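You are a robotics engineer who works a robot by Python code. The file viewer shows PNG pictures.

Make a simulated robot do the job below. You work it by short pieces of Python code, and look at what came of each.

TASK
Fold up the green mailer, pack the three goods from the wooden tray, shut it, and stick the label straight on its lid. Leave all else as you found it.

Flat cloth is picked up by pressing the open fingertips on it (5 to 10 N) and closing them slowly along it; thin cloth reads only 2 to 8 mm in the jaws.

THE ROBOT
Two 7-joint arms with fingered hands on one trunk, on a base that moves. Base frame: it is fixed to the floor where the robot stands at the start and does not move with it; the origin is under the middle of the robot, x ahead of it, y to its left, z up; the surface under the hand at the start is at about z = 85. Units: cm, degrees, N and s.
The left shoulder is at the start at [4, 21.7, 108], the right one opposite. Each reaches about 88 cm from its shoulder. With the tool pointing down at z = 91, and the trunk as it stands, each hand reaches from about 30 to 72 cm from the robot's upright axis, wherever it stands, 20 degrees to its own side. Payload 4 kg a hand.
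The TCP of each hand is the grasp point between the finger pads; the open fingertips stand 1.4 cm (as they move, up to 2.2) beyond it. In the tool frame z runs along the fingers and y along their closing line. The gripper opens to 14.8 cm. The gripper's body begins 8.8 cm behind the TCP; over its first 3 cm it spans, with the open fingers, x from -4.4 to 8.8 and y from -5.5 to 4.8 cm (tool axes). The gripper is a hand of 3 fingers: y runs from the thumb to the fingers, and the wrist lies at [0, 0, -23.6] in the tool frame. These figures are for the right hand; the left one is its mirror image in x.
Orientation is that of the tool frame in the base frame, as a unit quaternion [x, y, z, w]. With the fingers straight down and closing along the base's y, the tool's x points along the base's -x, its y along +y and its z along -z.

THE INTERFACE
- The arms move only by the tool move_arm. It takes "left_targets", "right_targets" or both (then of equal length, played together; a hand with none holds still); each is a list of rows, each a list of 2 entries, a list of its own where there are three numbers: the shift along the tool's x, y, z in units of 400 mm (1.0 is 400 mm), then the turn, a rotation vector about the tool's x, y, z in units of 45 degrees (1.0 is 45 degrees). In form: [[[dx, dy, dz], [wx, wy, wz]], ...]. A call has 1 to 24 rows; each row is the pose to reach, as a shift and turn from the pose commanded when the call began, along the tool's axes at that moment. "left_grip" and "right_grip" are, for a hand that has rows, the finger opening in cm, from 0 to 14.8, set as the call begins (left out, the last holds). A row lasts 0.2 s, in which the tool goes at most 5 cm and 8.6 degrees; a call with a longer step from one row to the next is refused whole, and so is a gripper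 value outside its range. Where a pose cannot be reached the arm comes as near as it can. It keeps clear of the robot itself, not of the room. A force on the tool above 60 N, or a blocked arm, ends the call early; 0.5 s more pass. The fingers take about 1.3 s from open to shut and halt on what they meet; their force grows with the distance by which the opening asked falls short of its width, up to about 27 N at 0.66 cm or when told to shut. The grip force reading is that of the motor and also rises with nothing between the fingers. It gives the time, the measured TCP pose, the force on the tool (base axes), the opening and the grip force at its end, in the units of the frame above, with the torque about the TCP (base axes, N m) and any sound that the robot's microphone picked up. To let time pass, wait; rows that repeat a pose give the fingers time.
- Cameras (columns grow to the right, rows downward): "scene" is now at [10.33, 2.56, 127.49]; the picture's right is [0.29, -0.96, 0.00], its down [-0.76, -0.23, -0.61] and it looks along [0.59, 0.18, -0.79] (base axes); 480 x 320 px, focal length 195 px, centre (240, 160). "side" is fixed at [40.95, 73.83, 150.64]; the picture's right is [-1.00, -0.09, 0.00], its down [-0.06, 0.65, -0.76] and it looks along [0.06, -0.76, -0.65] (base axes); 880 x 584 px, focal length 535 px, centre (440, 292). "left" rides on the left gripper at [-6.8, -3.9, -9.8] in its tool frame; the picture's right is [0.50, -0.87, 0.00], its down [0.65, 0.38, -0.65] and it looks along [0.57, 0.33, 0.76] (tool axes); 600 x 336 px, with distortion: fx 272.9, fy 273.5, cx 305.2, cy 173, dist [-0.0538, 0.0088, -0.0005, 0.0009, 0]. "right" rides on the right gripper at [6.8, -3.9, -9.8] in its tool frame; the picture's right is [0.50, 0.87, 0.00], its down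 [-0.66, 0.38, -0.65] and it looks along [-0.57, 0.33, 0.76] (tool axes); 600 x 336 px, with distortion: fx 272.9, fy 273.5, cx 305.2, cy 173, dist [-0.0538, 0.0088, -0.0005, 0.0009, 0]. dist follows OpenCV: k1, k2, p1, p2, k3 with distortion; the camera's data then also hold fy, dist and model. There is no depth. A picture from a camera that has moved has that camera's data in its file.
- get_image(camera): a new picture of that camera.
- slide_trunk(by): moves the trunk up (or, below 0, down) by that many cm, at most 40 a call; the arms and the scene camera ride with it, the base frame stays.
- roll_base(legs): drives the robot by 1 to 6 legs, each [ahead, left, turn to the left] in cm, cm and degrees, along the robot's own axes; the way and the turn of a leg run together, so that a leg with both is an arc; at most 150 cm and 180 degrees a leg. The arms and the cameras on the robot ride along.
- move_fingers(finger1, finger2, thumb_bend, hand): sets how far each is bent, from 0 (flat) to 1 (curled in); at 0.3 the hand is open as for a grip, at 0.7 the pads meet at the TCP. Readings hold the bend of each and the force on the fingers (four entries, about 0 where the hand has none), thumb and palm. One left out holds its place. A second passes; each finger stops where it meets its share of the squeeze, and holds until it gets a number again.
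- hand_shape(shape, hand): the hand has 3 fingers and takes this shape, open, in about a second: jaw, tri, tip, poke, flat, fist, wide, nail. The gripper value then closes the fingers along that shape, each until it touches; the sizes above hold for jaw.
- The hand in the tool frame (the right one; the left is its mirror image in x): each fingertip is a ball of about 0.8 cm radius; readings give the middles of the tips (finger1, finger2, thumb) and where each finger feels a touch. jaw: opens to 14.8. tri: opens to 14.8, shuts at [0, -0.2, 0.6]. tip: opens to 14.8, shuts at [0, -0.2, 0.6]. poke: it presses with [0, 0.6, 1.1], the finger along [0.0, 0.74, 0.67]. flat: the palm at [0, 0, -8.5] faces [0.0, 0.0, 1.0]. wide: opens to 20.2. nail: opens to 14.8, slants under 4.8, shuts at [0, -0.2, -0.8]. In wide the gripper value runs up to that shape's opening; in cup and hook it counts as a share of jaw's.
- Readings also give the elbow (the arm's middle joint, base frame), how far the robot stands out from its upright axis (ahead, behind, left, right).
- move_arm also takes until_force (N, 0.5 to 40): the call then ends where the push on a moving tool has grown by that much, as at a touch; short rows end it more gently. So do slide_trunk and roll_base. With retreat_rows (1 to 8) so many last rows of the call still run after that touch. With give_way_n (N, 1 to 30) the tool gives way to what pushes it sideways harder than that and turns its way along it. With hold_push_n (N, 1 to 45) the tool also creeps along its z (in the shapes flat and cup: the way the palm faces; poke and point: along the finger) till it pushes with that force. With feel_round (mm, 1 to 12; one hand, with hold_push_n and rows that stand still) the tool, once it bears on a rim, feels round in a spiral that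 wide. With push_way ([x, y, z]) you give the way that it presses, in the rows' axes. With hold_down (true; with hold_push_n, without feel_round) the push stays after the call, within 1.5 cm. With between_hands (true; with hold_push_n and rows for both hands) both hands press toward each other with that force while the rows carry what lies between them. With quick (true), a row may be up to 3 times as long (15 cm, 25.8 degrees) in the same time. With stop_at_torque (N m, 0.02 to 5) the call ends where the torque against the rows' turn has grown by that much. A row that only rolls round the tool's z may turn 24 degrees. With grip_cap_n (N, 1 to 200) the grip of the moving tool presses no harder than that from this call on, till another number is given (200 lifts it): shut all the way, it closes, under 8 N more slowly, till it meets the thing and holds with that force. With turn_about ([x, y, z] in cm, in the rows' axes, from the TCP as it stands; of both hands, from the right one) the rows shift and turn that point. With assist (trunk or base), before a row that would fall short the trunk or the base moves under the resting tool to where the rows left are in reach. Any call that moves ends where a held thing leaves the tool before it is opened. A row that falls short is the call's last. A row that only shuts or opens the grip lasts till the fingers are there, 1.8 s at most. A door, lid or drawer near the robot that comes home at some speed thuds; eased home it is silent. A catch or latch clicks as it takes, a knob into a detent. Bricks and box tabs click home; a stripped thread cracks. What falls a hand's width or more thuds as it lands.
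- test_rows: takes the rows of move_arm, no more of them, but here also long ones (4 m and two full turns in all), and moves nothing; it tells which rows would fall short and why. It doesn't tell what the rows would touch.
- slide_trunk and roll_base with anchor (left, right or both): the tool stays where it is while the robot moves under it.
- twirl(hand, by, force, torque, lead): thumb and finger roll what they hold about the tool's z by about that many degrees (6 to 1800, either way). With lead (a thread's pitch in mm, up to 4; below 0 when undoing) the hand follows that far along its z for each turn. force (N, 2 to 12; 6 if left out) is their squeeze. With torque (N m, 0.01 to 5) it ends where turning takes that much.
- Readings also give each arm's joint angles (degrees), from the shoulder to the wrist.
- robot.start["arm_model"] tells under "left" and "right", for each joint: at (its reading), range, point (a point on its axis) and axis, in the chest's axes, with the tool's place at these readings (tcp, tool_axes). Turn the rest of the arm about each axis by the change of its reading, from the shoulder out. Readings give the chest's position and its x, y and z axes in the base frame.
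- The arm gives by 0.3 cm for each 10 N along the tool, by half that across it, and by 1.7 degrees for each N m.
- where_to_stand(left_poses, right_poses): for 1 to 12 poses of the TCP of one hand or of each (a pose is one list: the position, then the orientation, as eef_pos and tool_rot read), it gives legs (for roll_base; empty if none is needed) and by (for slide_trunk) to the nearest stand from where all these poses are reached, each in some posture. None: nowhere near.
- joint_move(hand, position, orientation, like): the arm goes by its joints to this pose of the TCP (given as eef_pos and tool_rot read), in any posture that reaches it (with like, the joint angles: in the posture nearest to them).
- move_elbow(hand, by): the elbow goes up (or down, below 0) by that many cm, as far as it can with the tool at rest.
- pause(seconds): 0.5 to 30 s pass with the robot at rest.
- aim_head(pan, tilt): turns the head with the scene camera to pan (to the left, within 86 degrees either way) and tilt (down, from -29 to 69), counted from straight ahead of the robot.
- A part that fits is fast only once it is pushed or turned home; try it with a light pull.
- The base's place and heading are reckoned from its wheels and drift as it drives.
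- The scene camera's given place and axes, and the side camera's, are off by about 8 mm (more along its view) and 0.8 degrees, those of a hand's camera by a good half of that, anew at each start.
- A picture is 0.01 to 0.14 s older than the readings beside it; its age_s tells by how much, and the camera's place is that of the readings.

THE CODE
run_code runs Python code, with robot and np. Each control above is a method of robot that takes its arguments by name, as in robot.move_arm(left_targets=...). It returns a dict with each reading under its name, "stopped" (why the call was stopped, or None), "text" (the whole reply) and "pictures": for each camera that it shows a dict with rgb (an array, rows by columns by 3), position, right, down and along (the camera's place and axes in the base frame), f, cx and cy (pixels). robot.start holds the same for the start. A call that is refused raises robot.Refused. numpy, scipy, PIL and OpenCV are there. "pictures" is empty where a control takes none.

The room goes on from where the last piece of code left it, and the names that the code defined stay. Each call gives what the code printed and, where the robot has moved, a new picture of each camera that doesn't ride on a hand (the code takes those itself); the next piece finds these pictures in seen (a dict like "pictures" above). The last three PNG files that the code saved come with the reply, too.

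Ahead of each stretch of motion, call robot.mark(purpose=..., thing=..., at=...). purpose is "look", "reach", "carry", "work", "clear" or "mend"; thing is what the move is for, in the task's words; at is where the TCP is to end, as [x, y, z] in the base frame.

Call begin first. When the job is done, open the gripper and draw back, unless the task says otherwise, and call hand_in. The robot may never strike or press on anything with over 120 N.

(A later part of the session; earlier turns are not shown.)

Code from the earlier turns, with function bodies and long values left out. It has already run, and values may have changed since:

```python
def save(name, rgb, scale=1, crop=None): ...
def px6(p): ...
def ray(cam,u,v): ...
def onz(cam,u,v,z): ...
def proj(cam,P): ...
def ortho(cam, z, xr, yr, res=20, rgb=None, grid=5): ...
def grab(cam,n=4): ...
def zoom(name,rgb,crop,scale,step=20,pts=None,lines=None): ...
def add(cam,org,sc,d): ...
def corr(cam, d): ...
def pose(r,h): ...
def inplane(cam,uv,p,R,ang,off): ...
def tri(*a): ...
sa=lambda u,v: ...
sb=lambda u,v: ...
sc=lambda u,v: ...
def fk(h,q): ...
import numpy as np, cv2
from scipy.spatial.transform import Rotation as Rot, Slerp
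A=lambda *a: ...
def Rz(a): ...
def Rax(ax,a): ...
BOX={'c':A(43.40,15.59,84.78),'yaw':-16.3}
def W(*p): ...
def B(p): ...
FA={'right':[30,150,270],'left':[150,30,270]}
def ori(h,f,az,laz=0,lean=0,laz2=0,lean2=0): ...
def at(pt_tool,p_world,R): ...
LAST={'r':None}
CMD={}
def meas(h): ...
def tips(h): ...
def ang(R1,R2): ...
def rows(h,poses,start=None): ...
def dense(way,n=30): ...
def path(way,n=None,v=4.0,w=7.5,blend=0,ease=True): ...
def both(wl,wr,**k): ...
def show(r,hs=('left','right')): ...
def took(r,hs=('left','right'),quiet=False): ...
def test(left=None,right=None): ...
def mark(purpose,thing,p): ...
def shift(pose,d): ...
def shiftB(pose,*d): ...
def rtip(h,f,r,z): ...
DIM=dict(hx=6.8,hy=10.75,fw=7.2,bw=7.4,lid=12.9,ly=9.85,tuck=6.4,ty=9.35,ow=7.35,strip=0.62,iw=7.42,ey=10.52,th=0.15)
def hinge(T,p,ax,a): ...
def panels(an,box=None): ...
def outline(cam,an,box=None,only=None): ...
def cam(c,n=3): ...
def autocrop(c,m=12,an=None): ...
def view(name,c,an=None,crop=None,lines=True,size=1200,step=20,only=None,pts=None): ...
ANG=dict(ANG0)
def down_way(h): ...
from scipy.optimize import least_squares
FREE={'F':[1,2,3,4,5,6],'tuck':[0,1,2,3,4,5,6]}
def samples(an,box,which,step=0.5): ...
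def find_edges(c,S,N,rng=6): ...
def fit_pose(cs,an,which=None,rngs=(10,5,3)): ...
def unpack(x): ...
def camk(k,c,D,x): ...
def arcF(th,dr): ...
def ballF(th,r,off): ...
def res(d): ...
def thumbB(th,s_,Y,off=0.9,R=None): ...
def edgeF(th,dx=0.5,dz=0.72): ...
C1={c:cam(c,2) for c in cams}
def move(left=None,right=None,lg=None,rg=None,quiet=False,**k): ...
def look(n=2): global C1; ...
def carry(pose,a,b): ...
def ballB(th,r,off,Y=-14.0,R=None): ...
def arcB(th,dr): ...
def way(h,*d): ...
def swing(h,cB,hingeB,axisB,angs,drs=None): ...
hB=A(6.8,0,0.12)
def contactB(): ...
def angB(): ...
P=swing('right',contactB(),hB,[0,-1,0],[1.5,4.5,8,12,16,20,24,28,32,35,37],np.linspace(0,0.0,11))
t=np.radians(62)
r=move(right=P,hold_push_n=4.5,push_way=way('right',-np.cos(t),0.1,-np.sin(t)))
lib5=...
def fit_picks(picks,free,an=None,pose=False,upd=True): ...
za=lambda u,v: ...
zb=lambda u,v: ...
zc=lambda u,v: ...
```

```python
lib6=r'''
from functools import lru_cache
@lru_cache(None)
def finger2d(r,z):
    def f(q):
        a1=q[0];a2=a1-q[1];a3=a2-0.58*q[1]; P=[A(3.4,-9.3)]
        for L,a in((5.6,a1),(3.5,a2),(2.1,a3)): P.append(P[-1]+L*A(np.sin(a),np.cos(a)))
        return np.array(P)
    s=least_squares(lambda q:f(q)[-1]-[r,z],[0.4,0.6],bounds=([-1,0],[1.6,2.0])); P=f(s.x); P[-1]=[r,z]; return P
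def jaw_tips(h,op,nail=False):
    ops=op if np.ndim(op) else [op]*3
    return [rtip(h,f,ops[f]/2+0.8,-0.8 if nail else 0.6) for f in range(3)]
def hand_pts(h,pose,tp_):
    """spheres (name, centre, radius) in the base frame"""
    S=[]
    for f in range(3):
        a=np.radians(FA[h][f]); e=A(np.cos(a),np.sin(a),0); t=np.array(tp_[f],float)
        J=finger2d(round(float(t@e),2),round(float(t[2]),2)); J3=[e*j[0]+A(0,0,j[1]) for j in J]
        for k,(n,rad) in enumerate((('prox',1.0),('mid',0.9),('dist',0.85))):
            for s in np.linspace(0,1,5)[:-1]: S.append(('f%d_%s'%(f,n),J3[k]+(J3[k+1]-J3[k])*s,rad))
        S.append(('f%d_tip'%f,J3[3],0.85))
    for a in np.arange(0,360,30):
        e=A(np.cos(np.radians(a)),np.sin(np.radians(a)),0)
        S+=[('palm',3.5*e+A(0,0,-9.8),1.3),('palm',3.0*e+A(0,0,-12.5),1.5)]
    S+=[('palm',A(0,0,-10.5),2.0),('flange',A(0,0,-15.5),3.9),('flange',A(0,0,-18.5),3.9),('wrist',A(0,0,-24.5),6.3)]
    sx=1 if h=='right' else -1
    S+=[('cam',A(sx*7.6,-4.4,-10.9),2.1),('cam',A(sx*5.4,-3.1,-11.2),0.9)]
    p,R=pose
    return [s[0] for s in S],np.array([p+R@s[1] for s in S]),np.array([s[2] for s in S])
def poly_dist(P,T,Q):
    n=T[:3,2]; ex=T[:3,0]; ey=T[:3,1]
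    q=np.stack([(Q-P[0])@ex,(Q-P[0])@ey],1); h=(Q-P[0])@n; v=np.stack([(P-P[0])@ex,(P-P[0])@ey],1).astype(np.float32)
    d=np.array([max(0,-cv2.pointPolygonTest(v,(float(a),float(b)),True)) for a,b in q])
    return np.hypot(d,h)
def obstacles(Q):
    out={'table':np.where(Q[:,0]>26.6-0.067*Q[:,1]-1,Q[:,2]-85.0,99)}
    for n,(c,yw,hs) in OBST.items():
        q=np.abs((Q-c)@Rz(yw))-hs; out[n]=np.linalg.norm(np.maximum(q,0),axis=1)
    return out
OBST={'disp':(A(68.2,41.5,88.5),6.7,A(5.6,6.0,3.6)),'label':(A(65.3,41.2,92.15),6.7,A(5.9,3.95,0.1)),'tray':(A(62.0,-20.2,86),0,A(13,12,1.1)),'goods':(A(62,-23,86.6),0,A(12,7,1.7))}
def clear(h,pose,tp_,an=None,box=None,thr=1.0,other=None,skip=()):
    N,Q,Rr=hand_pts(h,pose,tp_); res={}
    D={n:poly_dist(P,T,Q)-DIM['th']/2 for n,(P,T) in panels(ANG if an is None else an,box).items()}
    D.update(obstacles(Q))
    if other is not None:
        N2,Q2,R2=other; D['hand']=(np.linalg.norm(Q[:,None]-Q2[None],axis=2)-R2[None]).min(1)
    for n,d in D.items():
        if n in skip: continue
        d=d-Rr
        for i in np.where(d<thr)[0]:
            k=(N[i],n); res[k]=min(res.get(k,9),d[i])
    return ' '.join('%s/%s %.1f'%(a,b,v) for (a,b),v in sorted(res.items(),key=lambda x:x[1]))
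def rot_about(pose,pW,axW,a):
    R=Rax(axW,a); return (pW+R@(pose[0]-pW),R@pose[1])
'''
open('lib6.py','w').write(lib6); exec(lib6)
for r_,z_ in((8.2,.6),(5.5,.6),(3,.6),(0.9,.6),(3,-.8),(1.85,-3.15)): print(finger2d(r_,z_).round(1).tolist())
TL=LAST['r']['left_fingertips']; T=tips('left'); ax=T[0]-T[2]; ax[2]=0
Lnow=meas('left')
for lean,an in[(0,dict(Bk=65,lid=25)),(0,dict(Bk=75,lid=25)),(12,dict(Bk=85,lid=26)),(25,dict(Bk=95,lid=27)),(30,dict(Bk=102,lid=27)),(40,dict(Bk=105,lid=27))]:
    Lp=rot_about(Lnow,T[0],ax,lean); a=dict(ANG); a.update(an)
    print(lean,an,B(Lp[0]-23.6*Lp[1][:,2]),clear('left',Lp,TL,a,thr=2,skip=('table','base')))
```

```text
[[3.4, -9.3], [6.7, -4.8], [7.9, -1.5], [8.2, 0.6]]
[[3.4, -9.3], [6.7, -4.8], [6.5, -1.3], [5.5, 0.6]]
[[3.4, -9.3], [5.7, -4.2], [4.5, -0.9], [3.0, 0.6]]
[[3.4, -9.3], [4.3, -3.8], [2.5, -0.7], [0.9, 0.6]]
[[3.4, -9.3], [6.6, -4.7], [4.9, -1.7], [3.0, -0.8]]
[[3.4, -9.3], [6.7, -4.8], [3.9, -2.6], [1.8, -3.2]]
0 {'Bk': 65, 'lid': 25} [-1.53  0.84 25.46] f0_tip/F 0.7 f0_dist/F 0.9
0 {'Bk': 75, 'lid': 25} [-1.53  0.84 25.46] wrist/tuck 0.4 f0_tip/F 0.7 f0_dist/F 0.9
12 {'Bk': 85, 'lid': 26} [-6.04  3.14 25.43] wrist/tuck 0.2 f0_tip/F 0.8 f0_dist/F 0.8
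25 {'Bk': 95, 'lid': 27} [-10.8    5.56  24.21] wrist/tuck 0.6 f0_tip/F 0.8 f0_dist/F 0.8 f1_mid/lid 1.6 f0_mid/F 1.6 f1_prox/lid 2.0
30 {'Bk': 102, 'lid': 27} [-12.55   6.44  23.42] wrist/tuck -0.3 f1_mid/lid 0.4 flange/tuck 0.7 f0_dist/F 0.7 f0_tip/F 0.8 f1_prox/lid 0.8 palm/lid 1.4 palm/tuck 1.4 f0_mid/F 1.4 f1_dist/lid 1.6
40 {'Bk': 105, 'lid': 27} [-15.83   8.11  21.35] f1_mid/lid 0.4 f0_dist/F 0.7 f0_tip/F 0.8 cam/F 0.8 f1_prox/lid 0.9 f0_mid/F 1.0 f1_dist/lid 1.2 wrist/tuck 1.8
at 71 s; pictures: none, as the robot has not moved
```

```python
CMD['left']=meas('left')
D=A(6,0,0)
angs=[0.5,1.5,3,5,7,9,12,16,20,24,28,30.5]; fr=[0.06,0.22,0.45,0.7,0.92,1,1,1,1,1,1,1]
drs=[0.08,0.14,0.18,0.2,0.22,0.22,0.25,0.25,0.25,0.25,0.25,0.25]
leans=[0,0,0,0,2,6,11,17,22,27,30,31]
pr=[shift(p,D*f) for p,f in zip(swing('right',contactB(),hB,[0,-1,0],angs,drs),fr)]
pl=[shift(rot_about(CMD['left'],T[0],ax,l),D*f+A(0,0,-0.006*l)) for l,f in zip(leans,fr)]
t=test(pl,pr)
if 'short' not in t['text']:
    mark('work','green mailer',pr[-1][0])
    r=move(pl,pr)
    look(3)
    BOX['c']=BOX['c']+D
    SIDES={k:FREE[k] for k in('iL','iR')}
    BOX.update(fit_pose([C1[c] for c in('side','scene')],ANG,SIDES,rngs=(10,5,3)))
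    show(r); print(angB())
    ANG.update(Bk=97,lid=28)
    view('a.png',C1['side']); view('b.png',C1['scene']); view('c.png',C1['right'])
```

```text
every row is in reach
left fingertips at the last pose, as now bent (base frame): [[37.7, 15.8, 85.3], [45.1, 15.1, 89.1], [43.0, 22.6, 85.1]]
right fingertips at the last pose, as now bent (base frame): [[40.2, 2.5, 105.5], [43.3, 3.3, 105.5], [41.7, 3.1, 101.6]]
t 74.0 stopped: None
  left tcpB [3.44 2.26 3.06] F_B [-10.11   2.85  24.7 ] open 9.06 gf 0.3 ff [12.4, 0.0, 0.1, 0.0, 11.3, 0.0] q [70.7, 37.6, -60.4, 130.3, -150.9, 113.0, 127.7]
     tipsB [[-0.69, -1.2, 1.41], [7.76, -0.02, 5.22], [3.78, 7.24, 1.28]]
  right tcpB [  6.43 -12.61  17.29] F_B [0.94 0.38 1.3 ] open 0.0 gf 0.1 ff [0.1, 0.1, 0.0, 0.0, 1.3, 0.0] q [105.6, 28.3, -78.7, 93.9, -102.5, 113.8, 109.4]
     tipsB [[5.01, -13.35, 20.57], [7.93, -11.98, 20.62], [6.31, -12.51, 16.75]]
  + left_touch : [[-5.2, 2.8, 1.29], None, [-0.48, -5.86, 1.3]]
  + right_touch : [None, None, [0.49, 0.15, 1.46]]
  + left joints allow a turn about the tool's z of : [360.0, -50.0]
  + right joints allow a turn about the tool's z of : [90.0, -280.0]
   left err [-0.49  0.19  0.14] 1.0 elbow [28.44, 50.96, 97.92]
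   right err [-0.21  0.18  0.13] 0.0 elbow [30.32, -27.67, 116.11]
fit [41.04 16.45 -7.28] n [63, 65] rms 1.11
t 74.0 stopped: None
  left tcpB [0.05 1.78 3.06] F_B [-9.92  3.47 24.7 ] open 9.06 gf 0.3 ff [12.4, 0.0, 0.1, 0.0, 11.3, 0.0] q [70.7, 37.6, -60.4, 130.3, -150.9, 113.0, 127.7]
     tipsB [[-4.28, -1.43, 1.41], [4.23, -0.77, 5.22], [0.7, 6.73, 1.28]]
  right tcpB [  2.12 -13.25  17.29] F_B [0.97 0.33 1.3 ] open 0.0 gf 0.1 ff [0.1, 0.1, 0.0, 0.0, 1.3, 0.0] q [105.6, 28.3, -78.7, 93.9, -102.5, 113.8, 109.4]
     tipsB [[0.66, -13.9, 20.57], [3.67, -12.71, 20.62], [2.02, -13.14, 16.75]]
  + left_touch : [[-5.2, 2.8, 1.29], None, [-0.48, -5.86, 1.3]]
  + right_touch : [None, None, [0.49, 0.15, 1.46]]
  + left joints allow a turn about the tool's z of : [360.0, -50.0]
  + right joints allow a turn about the tool's z of : [90.0, -280.0]
(np.float64(108.56288717619688), np.float64(16.907584445191624))
a.png crop (373, 215, 569, 550) scale 3
b.png crop (157, 53, 379, 214) scale 5
c.png crop (0, 0, 600, 336) scale 2
at 74 s; pictures: scene, side, a.png, b.png, c.png
```

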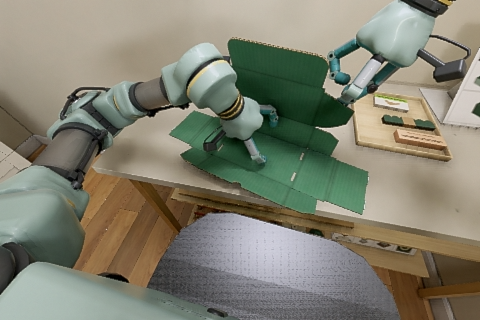

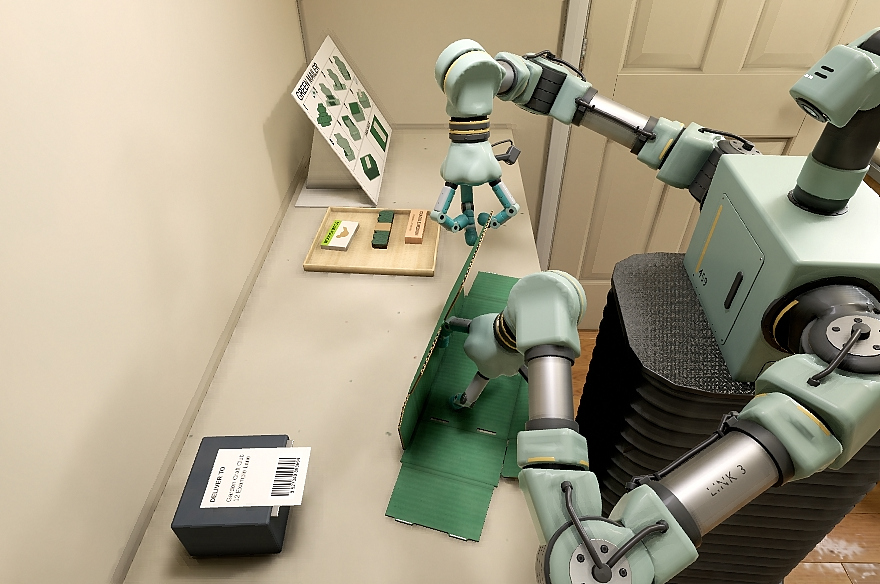

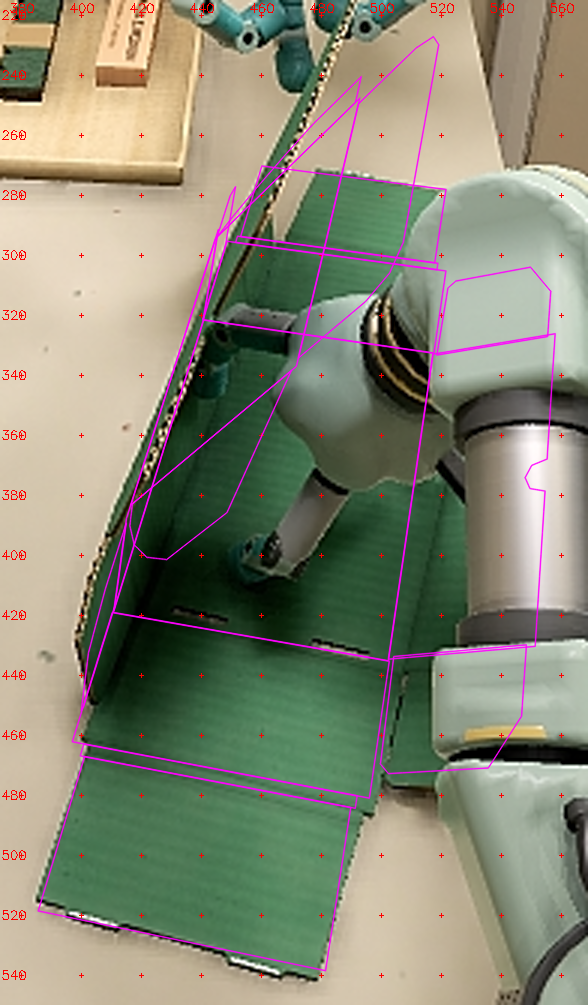

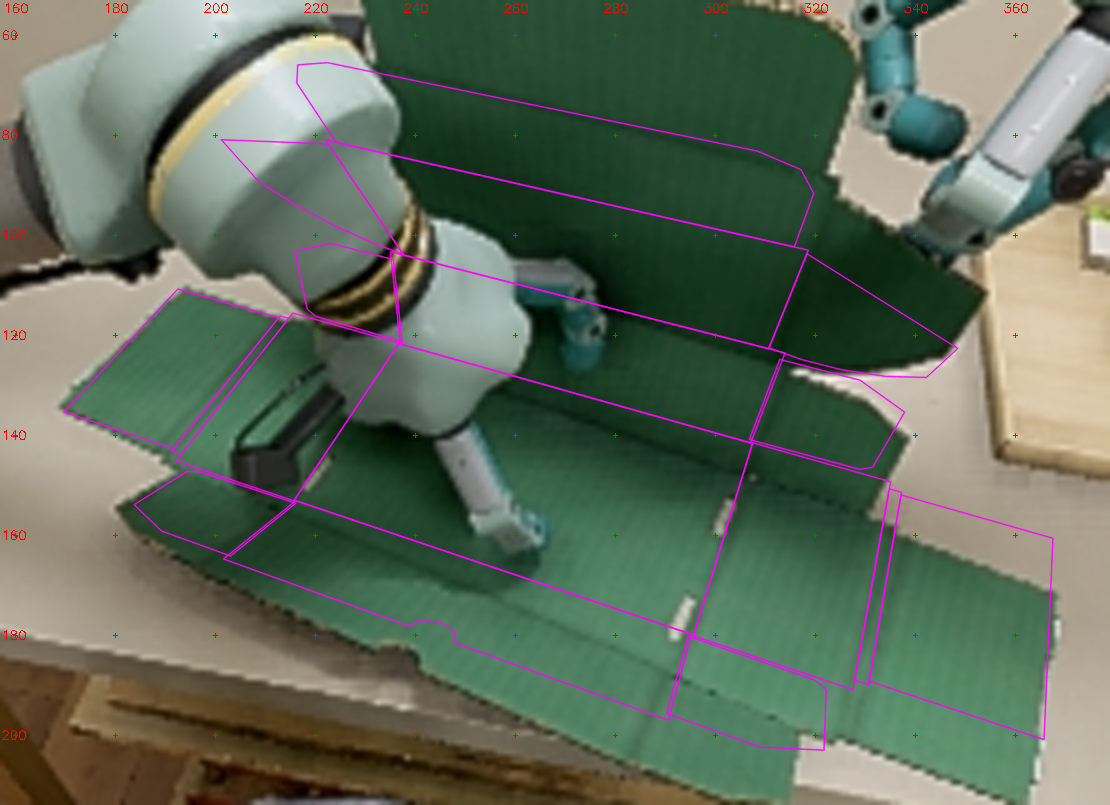

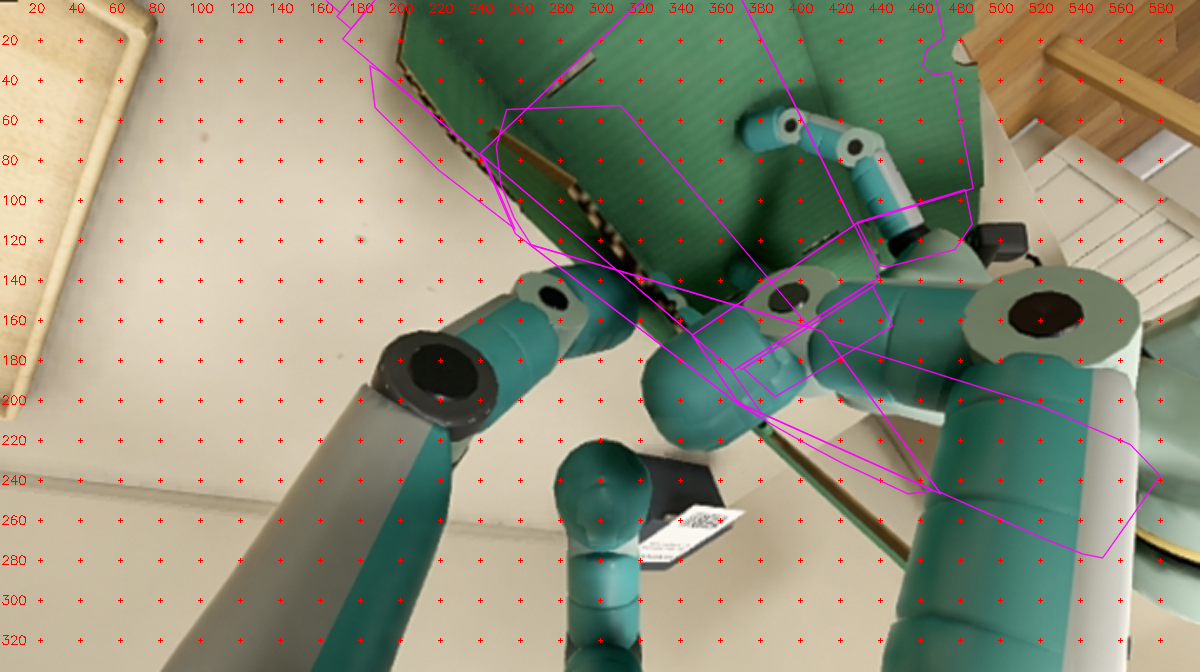

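```python
za=lambda u,v:(373+u/3,215+v/3); zb=lambda u,v:(157+u/5,53+v/5); zr=lambda u,v:(u/2,v/2)
BOX['c']=A(39.5,16.3,85); BOX['yaw']=-11; ANG.update(Bk=85,lid=22)
fit_picks([('side','iL',2,za(38,902)),('side','iL',3,za(318,979)),('side','oL',3,za(373,814)),('side','iR',2,za(318,169)),
 ('scene','iL',2,zb(184,288)),('scene','iL',3,zb(61,412)),('scene','iR',2,zb(1056,596)),('scene','eBR',3,zb(910,437)),('scene','dR',5,zb(986,293)),('scene','lid',2,zb(838,176)),('scene','eFL',3,zb(116,508)),
 ('right','eBR',4,zr(400,62))],['Bk','lid','dR','F'],pose=True)
BOX.update(fit_pose([C1[c] for c in('side','scene')],ANG,SIDES,rngs=(4,3)))
show(LAST['r']); print(angB())
view('a.png',C1['side']); view('b.png',C1['scene']); view('c.png',C1['right'])
```

```text
{'Bk': np.float64(60.8), 'lid': np.float64(51.4), 'dR': np.float64(10.3), 'F': np.float64(22.6)} {'c': array([39.16, 16.69, 85.  ]), 'yaw': np.float64(-11.89794075925332)} [-0.2 -1.8 -0.  -0.   1.3 -1.5  1.4  0.2  0.5  0.2 -0.2 -1.   0.6  0.9  0.8 -2.5 -1.  -0.5  0.8  0.5 -0.6 -0.   0.8 51. ]
fit [ 39.35  16.71 -11.5 ] n [64, 97] rms 0.67
t 74.0 stopped: None
  left tcpB [1.63 1.86 3.06] F_B [-10.15   2.73  24.7 ] open 9.06 gf 0.3 ff [12.4, 0.0, 0.1, 0.0, 11.3, 0.0] q [70.7, 37.6, -60.4, 130.3, -150.9, 113.0, 127.7]
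     tipsB [[-2.46, -1.65, 1.41], [5.98, -0.37, 5.22], [1.91, 6.84, 1.28]]
  right tcpB [  4.8  -12.97  17.29] F_B [0.94 0.4  1.3 ] open 0.0 gf 0.1 ff [0.1, 0.1, 0.0, 0.0, 1.3, 0.0] q [105.6, 28.3, -78.7, 93.9, -102.5, 113.8, 109.4]
     tipsB [[3.39, -13.73, 20.57], [6.3, -12.32, 20.62], [4.68, -12.87, 16.75]]
  + left_touch : [[-5.2, 2.8, 1.29], None, [-0.48, -5.86, 1.3]]
  + right_touch : [None, None, [0.49, 0.15, 1.46]]
  + left joints allow a turn about the tool's z of : [360.0, -50.0]
  + right joints allow a turn about the tool's z of : [90.0, -280.0]
(np.float64(99.61450482779577), np.float64(16.25630373073061))
a.png crop (371, 203, 584, 553) scale 3
b.png crop (157, 30, 380, 226) scale 5
c.png crop (0, 0, 600, 336) scale 2
at 74 s; pictures: a.png, b.png, c.png
```

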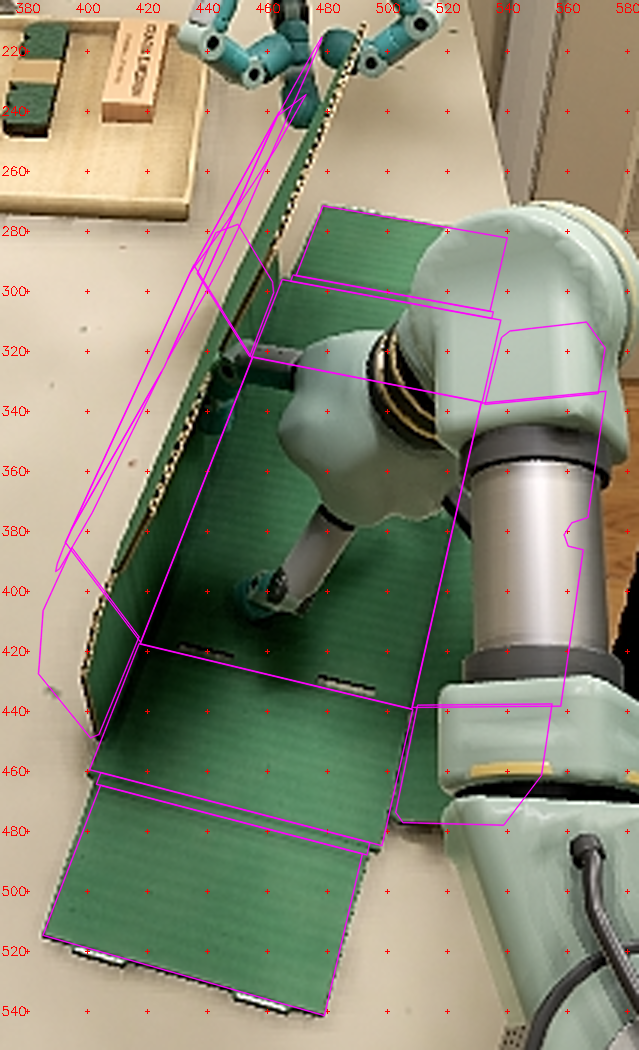

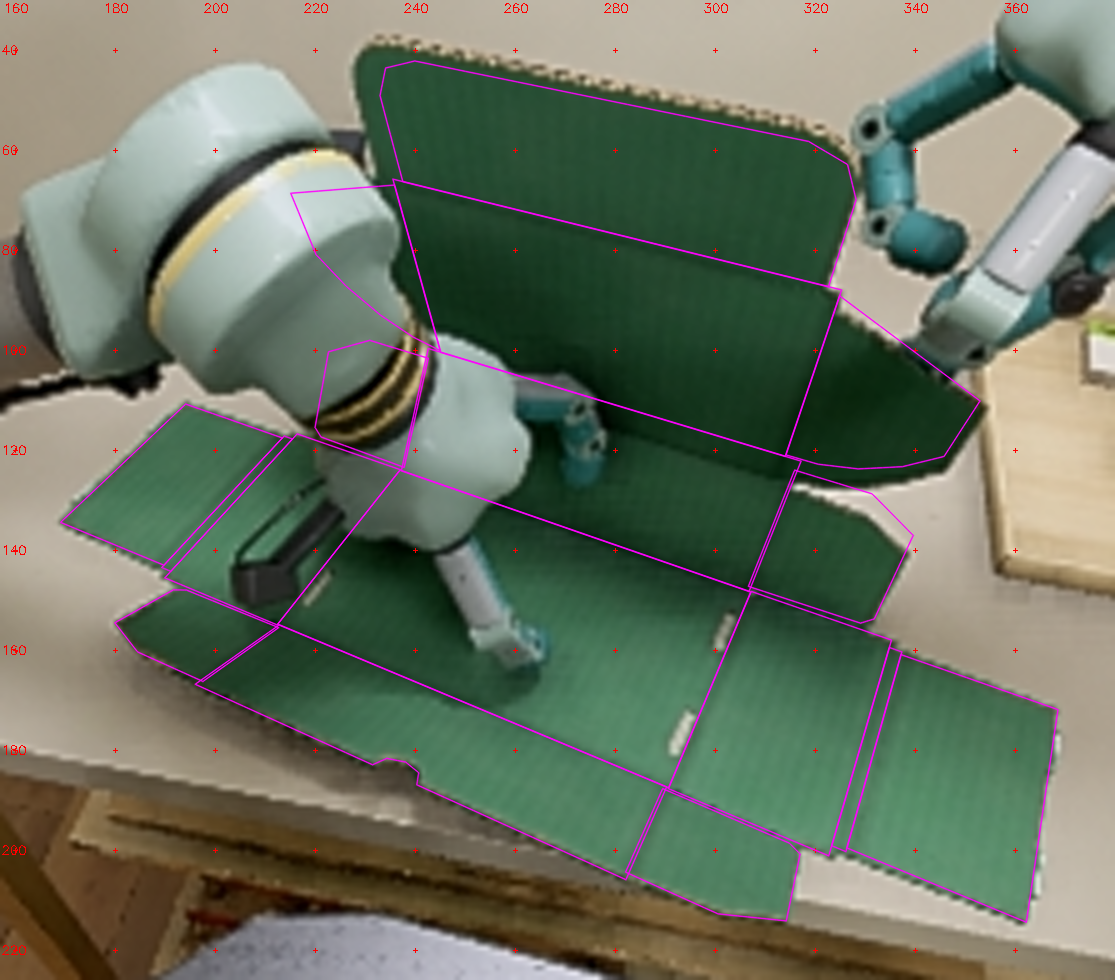

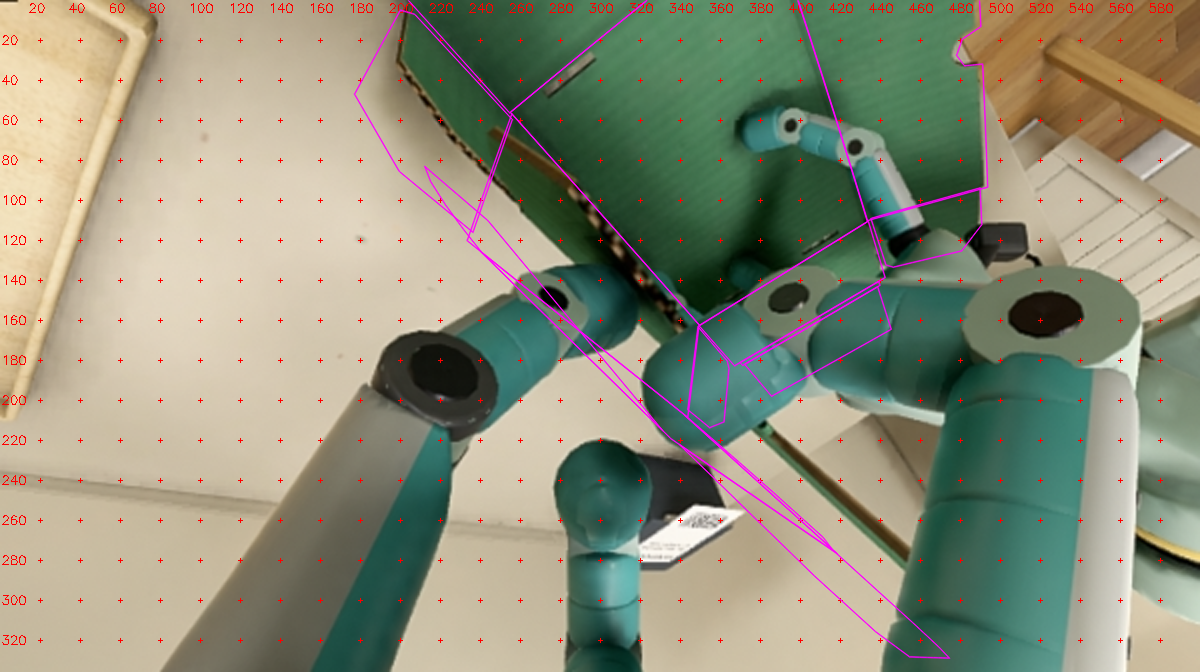

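```python
za=lambda u,v:(371+u/3,203+v/3); zb=lambda u,v:(157+u/5,30+v/5)
ANG.update(Bk=80,lid=35)
fit_picks([('side','eBL',3,za(84,675)),('side','dL',4,za(118,570)),('side','dL',5,za(153,512)),('side','tuck',4,za(362,28)),
 ('scene','eBR',3,zb(910,553)),('scene','eBR',4,zb(868,517)),('scene','dR',5,zb(987,407)),('scene','dR',4,zb(945,470)),('scene','lid',2,zb(838,290)),('scene','lid',3,zb(790,478)),
 ('right','eBR',3,zr(400,62)),('right','dR',5,zr(576,185)),('right','dR',4,zr(492,133))],['Bk','lid','dR'])
view('a.png',C1['side']); view('b.png',C1['right'])
pn=panels(ANG); T_=pn['dR'][1]; print('ball in flap frame',np.linalg.inv(T_)@np.append(tips('right')[2],1))
```

```text
{'Bk': np.float64(84.5), 'lid': np.float64(25.5), 'dR': np.float64(6.4)}  [-0.7  0.2 -0.1 -1.  -1.1 -1.3  1.3  0.  -0.1  0.1 -0.4 -0.5  0.1 -0.2  0.5 -0.6 -0.4  1.1 -3.  -0.3 -1.5 -0.8  1.5  2.8 -0.2 -0.6]
a.png crop (373, 198, 584, 553) scale 3
b.png crop (0, 0, 600, 336) scale 2
ball in flap frame [ 23.76 -12.79  -0.63   1.  ]
at 74 s; pictures: a.png, b.png
```

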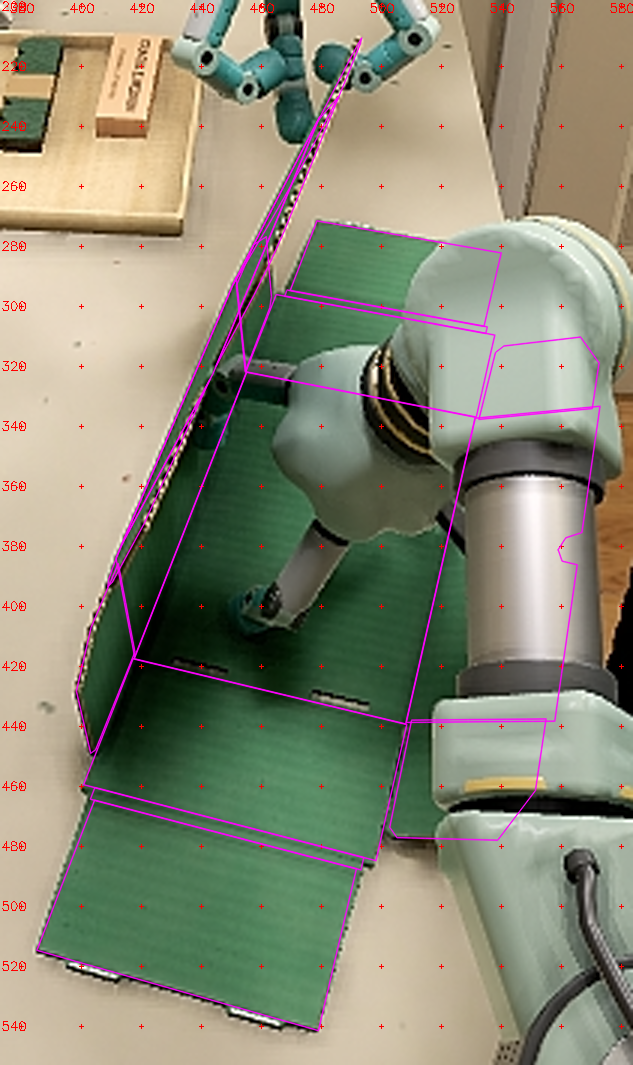

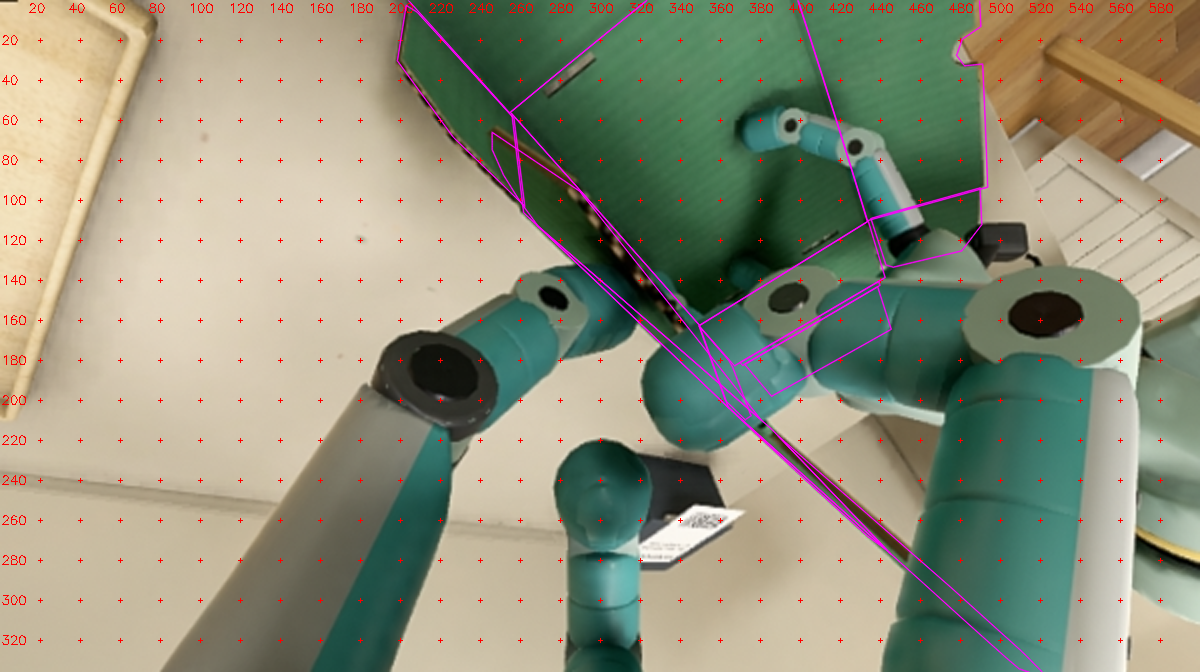

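```python
print(LAST['r']['robot x, y, heading'],LAST['r']['chest position'])
for z in(93,95,97):
    print(z,[onz(C1['scene'],u_,v_,z).round(1)[:2].tolist() for u_,v_ in[(190,222),(215,213),(260,217),(330,238),(372,270)]],[onz(C1['side'],u_,v_,z).round(1)[:2].tolist() for u_,v_ in[(630,252),(612,266),(612,310),(625,345),(650,370)]])
L=[proj(C1['side'],np.linspace([x,y,96],[x,y,60],10)) for x,y in[(16,9),(18,9),(20,9),(16,17),(18,17),(20,17)]]
zoom('a.png',C1['side']['rgb'],(520,220,760,500),4,20,lines=L)
```

```text
[-5.15, 9.14, -0.2] [-5.01, 9.29, 106.3]
93 [[14.4, 23.6], [17.1, 20.2], [18.5, 12.6], [18.2, 1.3], [15.3, -4.4]] [[12.7, -8.1], [16.7, -3.5], [18.6, 8.3], [17.9, 16.1], [15.3, 20.8]]
95 [[13.9, 22.9], [16.3, 19.6], [17.7, 12.6], [17.4, 2.0], [14.7, -3.4]] [[13.7, -5.2], [17.5, -0.8], [19.3, 10.6], [18.7, 18.1], [16.1, 22.7]]
97 [[13.3, 22.1], [15.6, 19.1], [16.9, 12.5], [16.6, 2.7], [14.0, -2.4]] [[14.6, -2.4], [18.3, 1.9], [20.1, 12.9], [19.5, 20.1], [17.0, 24.5]]
at 74 s; pictures: a.png
```

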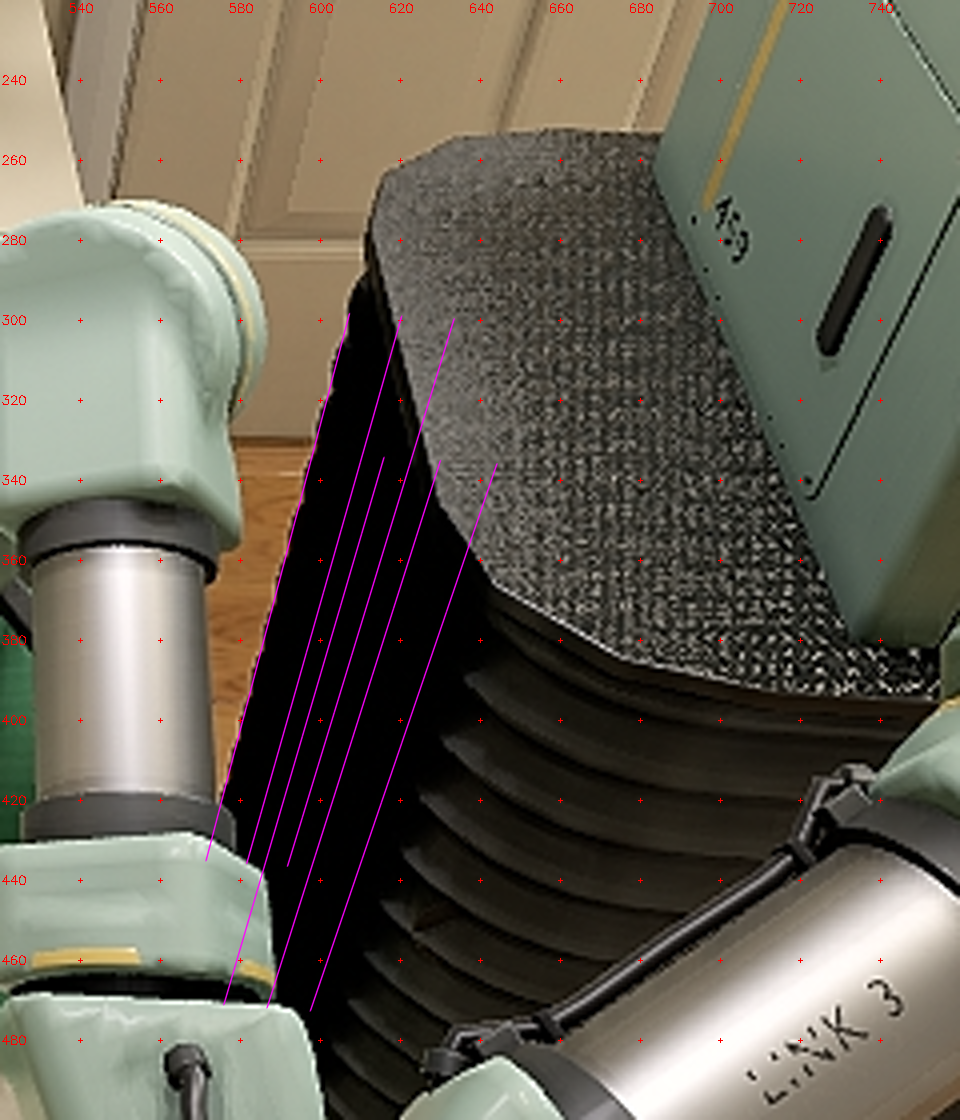

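```python
tipR=A(0,0,0.6)
def lidpt(psi,rad,Y,R):
    t=np.radians(psi); return at(tipR,W(hB+A(rad*np.cos(t),Y,rad*np.sin(t))),R)
bl=B(tips('right')[2])-hB; print(np.degrees(np.arctan2(bl[2],bl[0])),np.hypot(bl[0],bl[2]))
Rlow=ori('right',2,-65,-90,19)
TR=[[1.62,0.91,-3.13],[-1.62,0.91,-3.13],[0,0,0.6]]
for psi,an in[(45,dict(Bk=38,lid=16)),(45,dict(Bk=42,lid=10))]:
    a=dict(ANG); a.update(an); a['dR']=3; print(clear('right',lidpt(psi,17.2,-13.3,Rlow),TR,a))
mark('work','green mailer',meas('right')[0])
r=took(robot.roll_base(legs=[[-4.5,0,0]],anchor='both')); print(r['robot x, y, heading'],r['text'][-300:])
```

```text
97.24917550990054 16.761946389357018
f1_mid/tuck -0.5 f2_tip/dR -0.1 f2_dist/dR -0.0 f2_mid/dR 0.4 f1_prox/tuck 0.8
f1_mid/tuck -0.4 f2_tip/dR 0.1 f2_dist/dR 0.1 f2_mid/dR 0.4 f1_prox/tuck 0.9
t 75.7 stopped: None
  left tcpB [1.62 1.81 3.06] F_B [-11.01   2.46  22.6 ] open 9.05 gf 0.8 ff [11.4, 1.2, 0.1, 0.0, 10.9, 0.0] q [71.0, 36.1, -60.2, 120.9, -149.5, 109.1, 122.0]
     tipsB [[-2.39, -1.71, 1.3], [5.95, -0.43, 5.25], [1.89, 6.91, 1.36]]
  right tcpB [  4.8  -12.98  17.29] F_B [ 1.75 -0.56  0.1 ] open 0.0 gf 0.1 ff [0.1, 0.0, 0.1, 0.0, 1.6, 0.0] q [106.5, 24.7, -82.3, 81.9, -103.2, 114.9, 99.9]
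     tipsB [[3.4, -13.74, 20.57], [6.31, -12.34, 20.61], [4.69, -12.88, 16.75]]
  + left_touch : [[-5.12, 2.69, 1.44], [5.56, 2.67, 0.88], [-0.5, -5.79, 1.33]]
  + right_touch : [None, None, [0.47, 0.17, 1.53]]
[-9.82, 9.31, -0.1] w: [26.95, -25.11, 116.68]
trunk travel left (down, up): [-23.4, 27.2]
robot x, y, heading: [-9.82, 9.31, -0.1]
stands out: [58.5, 27.6, 48.6, 41.3]
chest position: [-9.45, 9.16, 106.36]
chest axes: [[1.0, -0.0021, -0.0013], [0.0021, 1.0, -0.0003], [0.0013, 0.0003, 1.0]]
head pan, tilt: [16.7, 52.0]
at 76 s; pictures: scene, side
```

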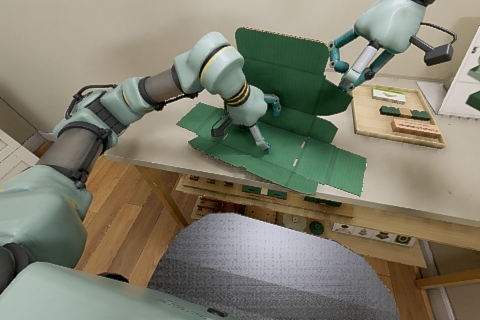

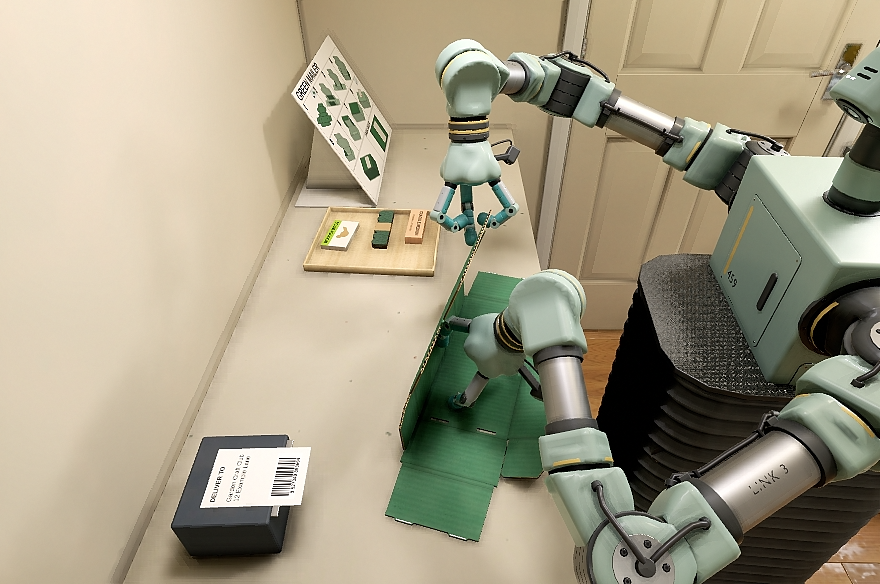

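```python
CMD['right']=meas('right'); CMD['left']=meas('left')
R0=CMD['right'][1]; Rlow=ori('right',2,-72,-85,30)
def slerp(Ra,Rb,f): return Ra@Rot.from_rotvec(Rot.from_matrix(Ra.T@Rb).as_rotvec()*f).as_matrix()
P=[]
for psi,f,bk,ld in[(94,0.15,82,25),(87,0.45,76,23),(78,0.8,68,21),(69,1,60,19),(60,1,52,17),(52,1,45,14),(47,1,41,13)]:
    p=lidpt(psi,16.76+0.3*f,-12.9-0.7*f,slerp(R0,Rlow,f)); P.append(p)
    a=dict(ANG); a.update(Bk=bk,lid=ld,dR=4); print(psi,clear('right',p,TR,a))
t=test(right=P)
if 'short' not in t['text']:
    mark('work','green mailer',P[-1][0])
    r=move(right=P+[P[-1]])
    look(3); ANG.update(Bk=41,lid=13,dR=3)
    view('a.png',C1['side']); view('b.png',C1['right'])
```

```text
94 f2_tip/dR -0.1 f2_dist/dR 0.2
87 f2_tip/dR -0.1 f2_dist/dR 0.1
78 f2_tip/dR -0.1 f2_dist/dR 0.1 f2_mid/dR 0.9
69 f2_tip/dR -0.1 f2_dist/dR 0.0 f2_mid/dR 0.6
60 f2_tip/dR -0.1 f2_dist/dR -0.0 f2_mid/dR 0.5
52 f2_tip/dR -0.3 f2_dist/dR -0.2 f2_mid/dR 0.1
47 f2_tip/dR -0.2 f2_dist/dR -0.1 f2_mid/dR 0.2
every row is in reach
right fingertips at the last pose, as now bent (base frame): [[53.0, -1.5, 101.2], [56.2, -1.3, 101.5], [54.9, -0.3, 97.6]]
t 77.7 stopped: None
  right tcpB [ 18.5  -13.97  13.07] F_B [ 0.94 -0.62  0.  ] open 0.0 gf 0.0 ff [0.0, 0.0, 0.1, 0.0, 0.1, 0.0] q [97.6, 23.0, -79.1, 54.8, -101.5, 103.8, 85.0]
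     tipsB [[16.89, -15.28, 16.06], [19.96, -14.37, 16.46], [18.43, -13.59, 12.67]]
  + left_touch : [[-5.11, 2.61, 1.54], None, [-0.53, -5.88, 1.38]]
  + right joints allow a turn about the tool's z of : [90.0, -250.0]
   right err [ 0.04 -0.07 -0.05] 0.5 elbow [28.79, -23.68, 111.64]
a.png crop (287, 205, 584, 553) scale 3
b.png crop (0, 0, 600, 336) scale 2
at 78 s; pictures: scene, side, a.png, b.png
```

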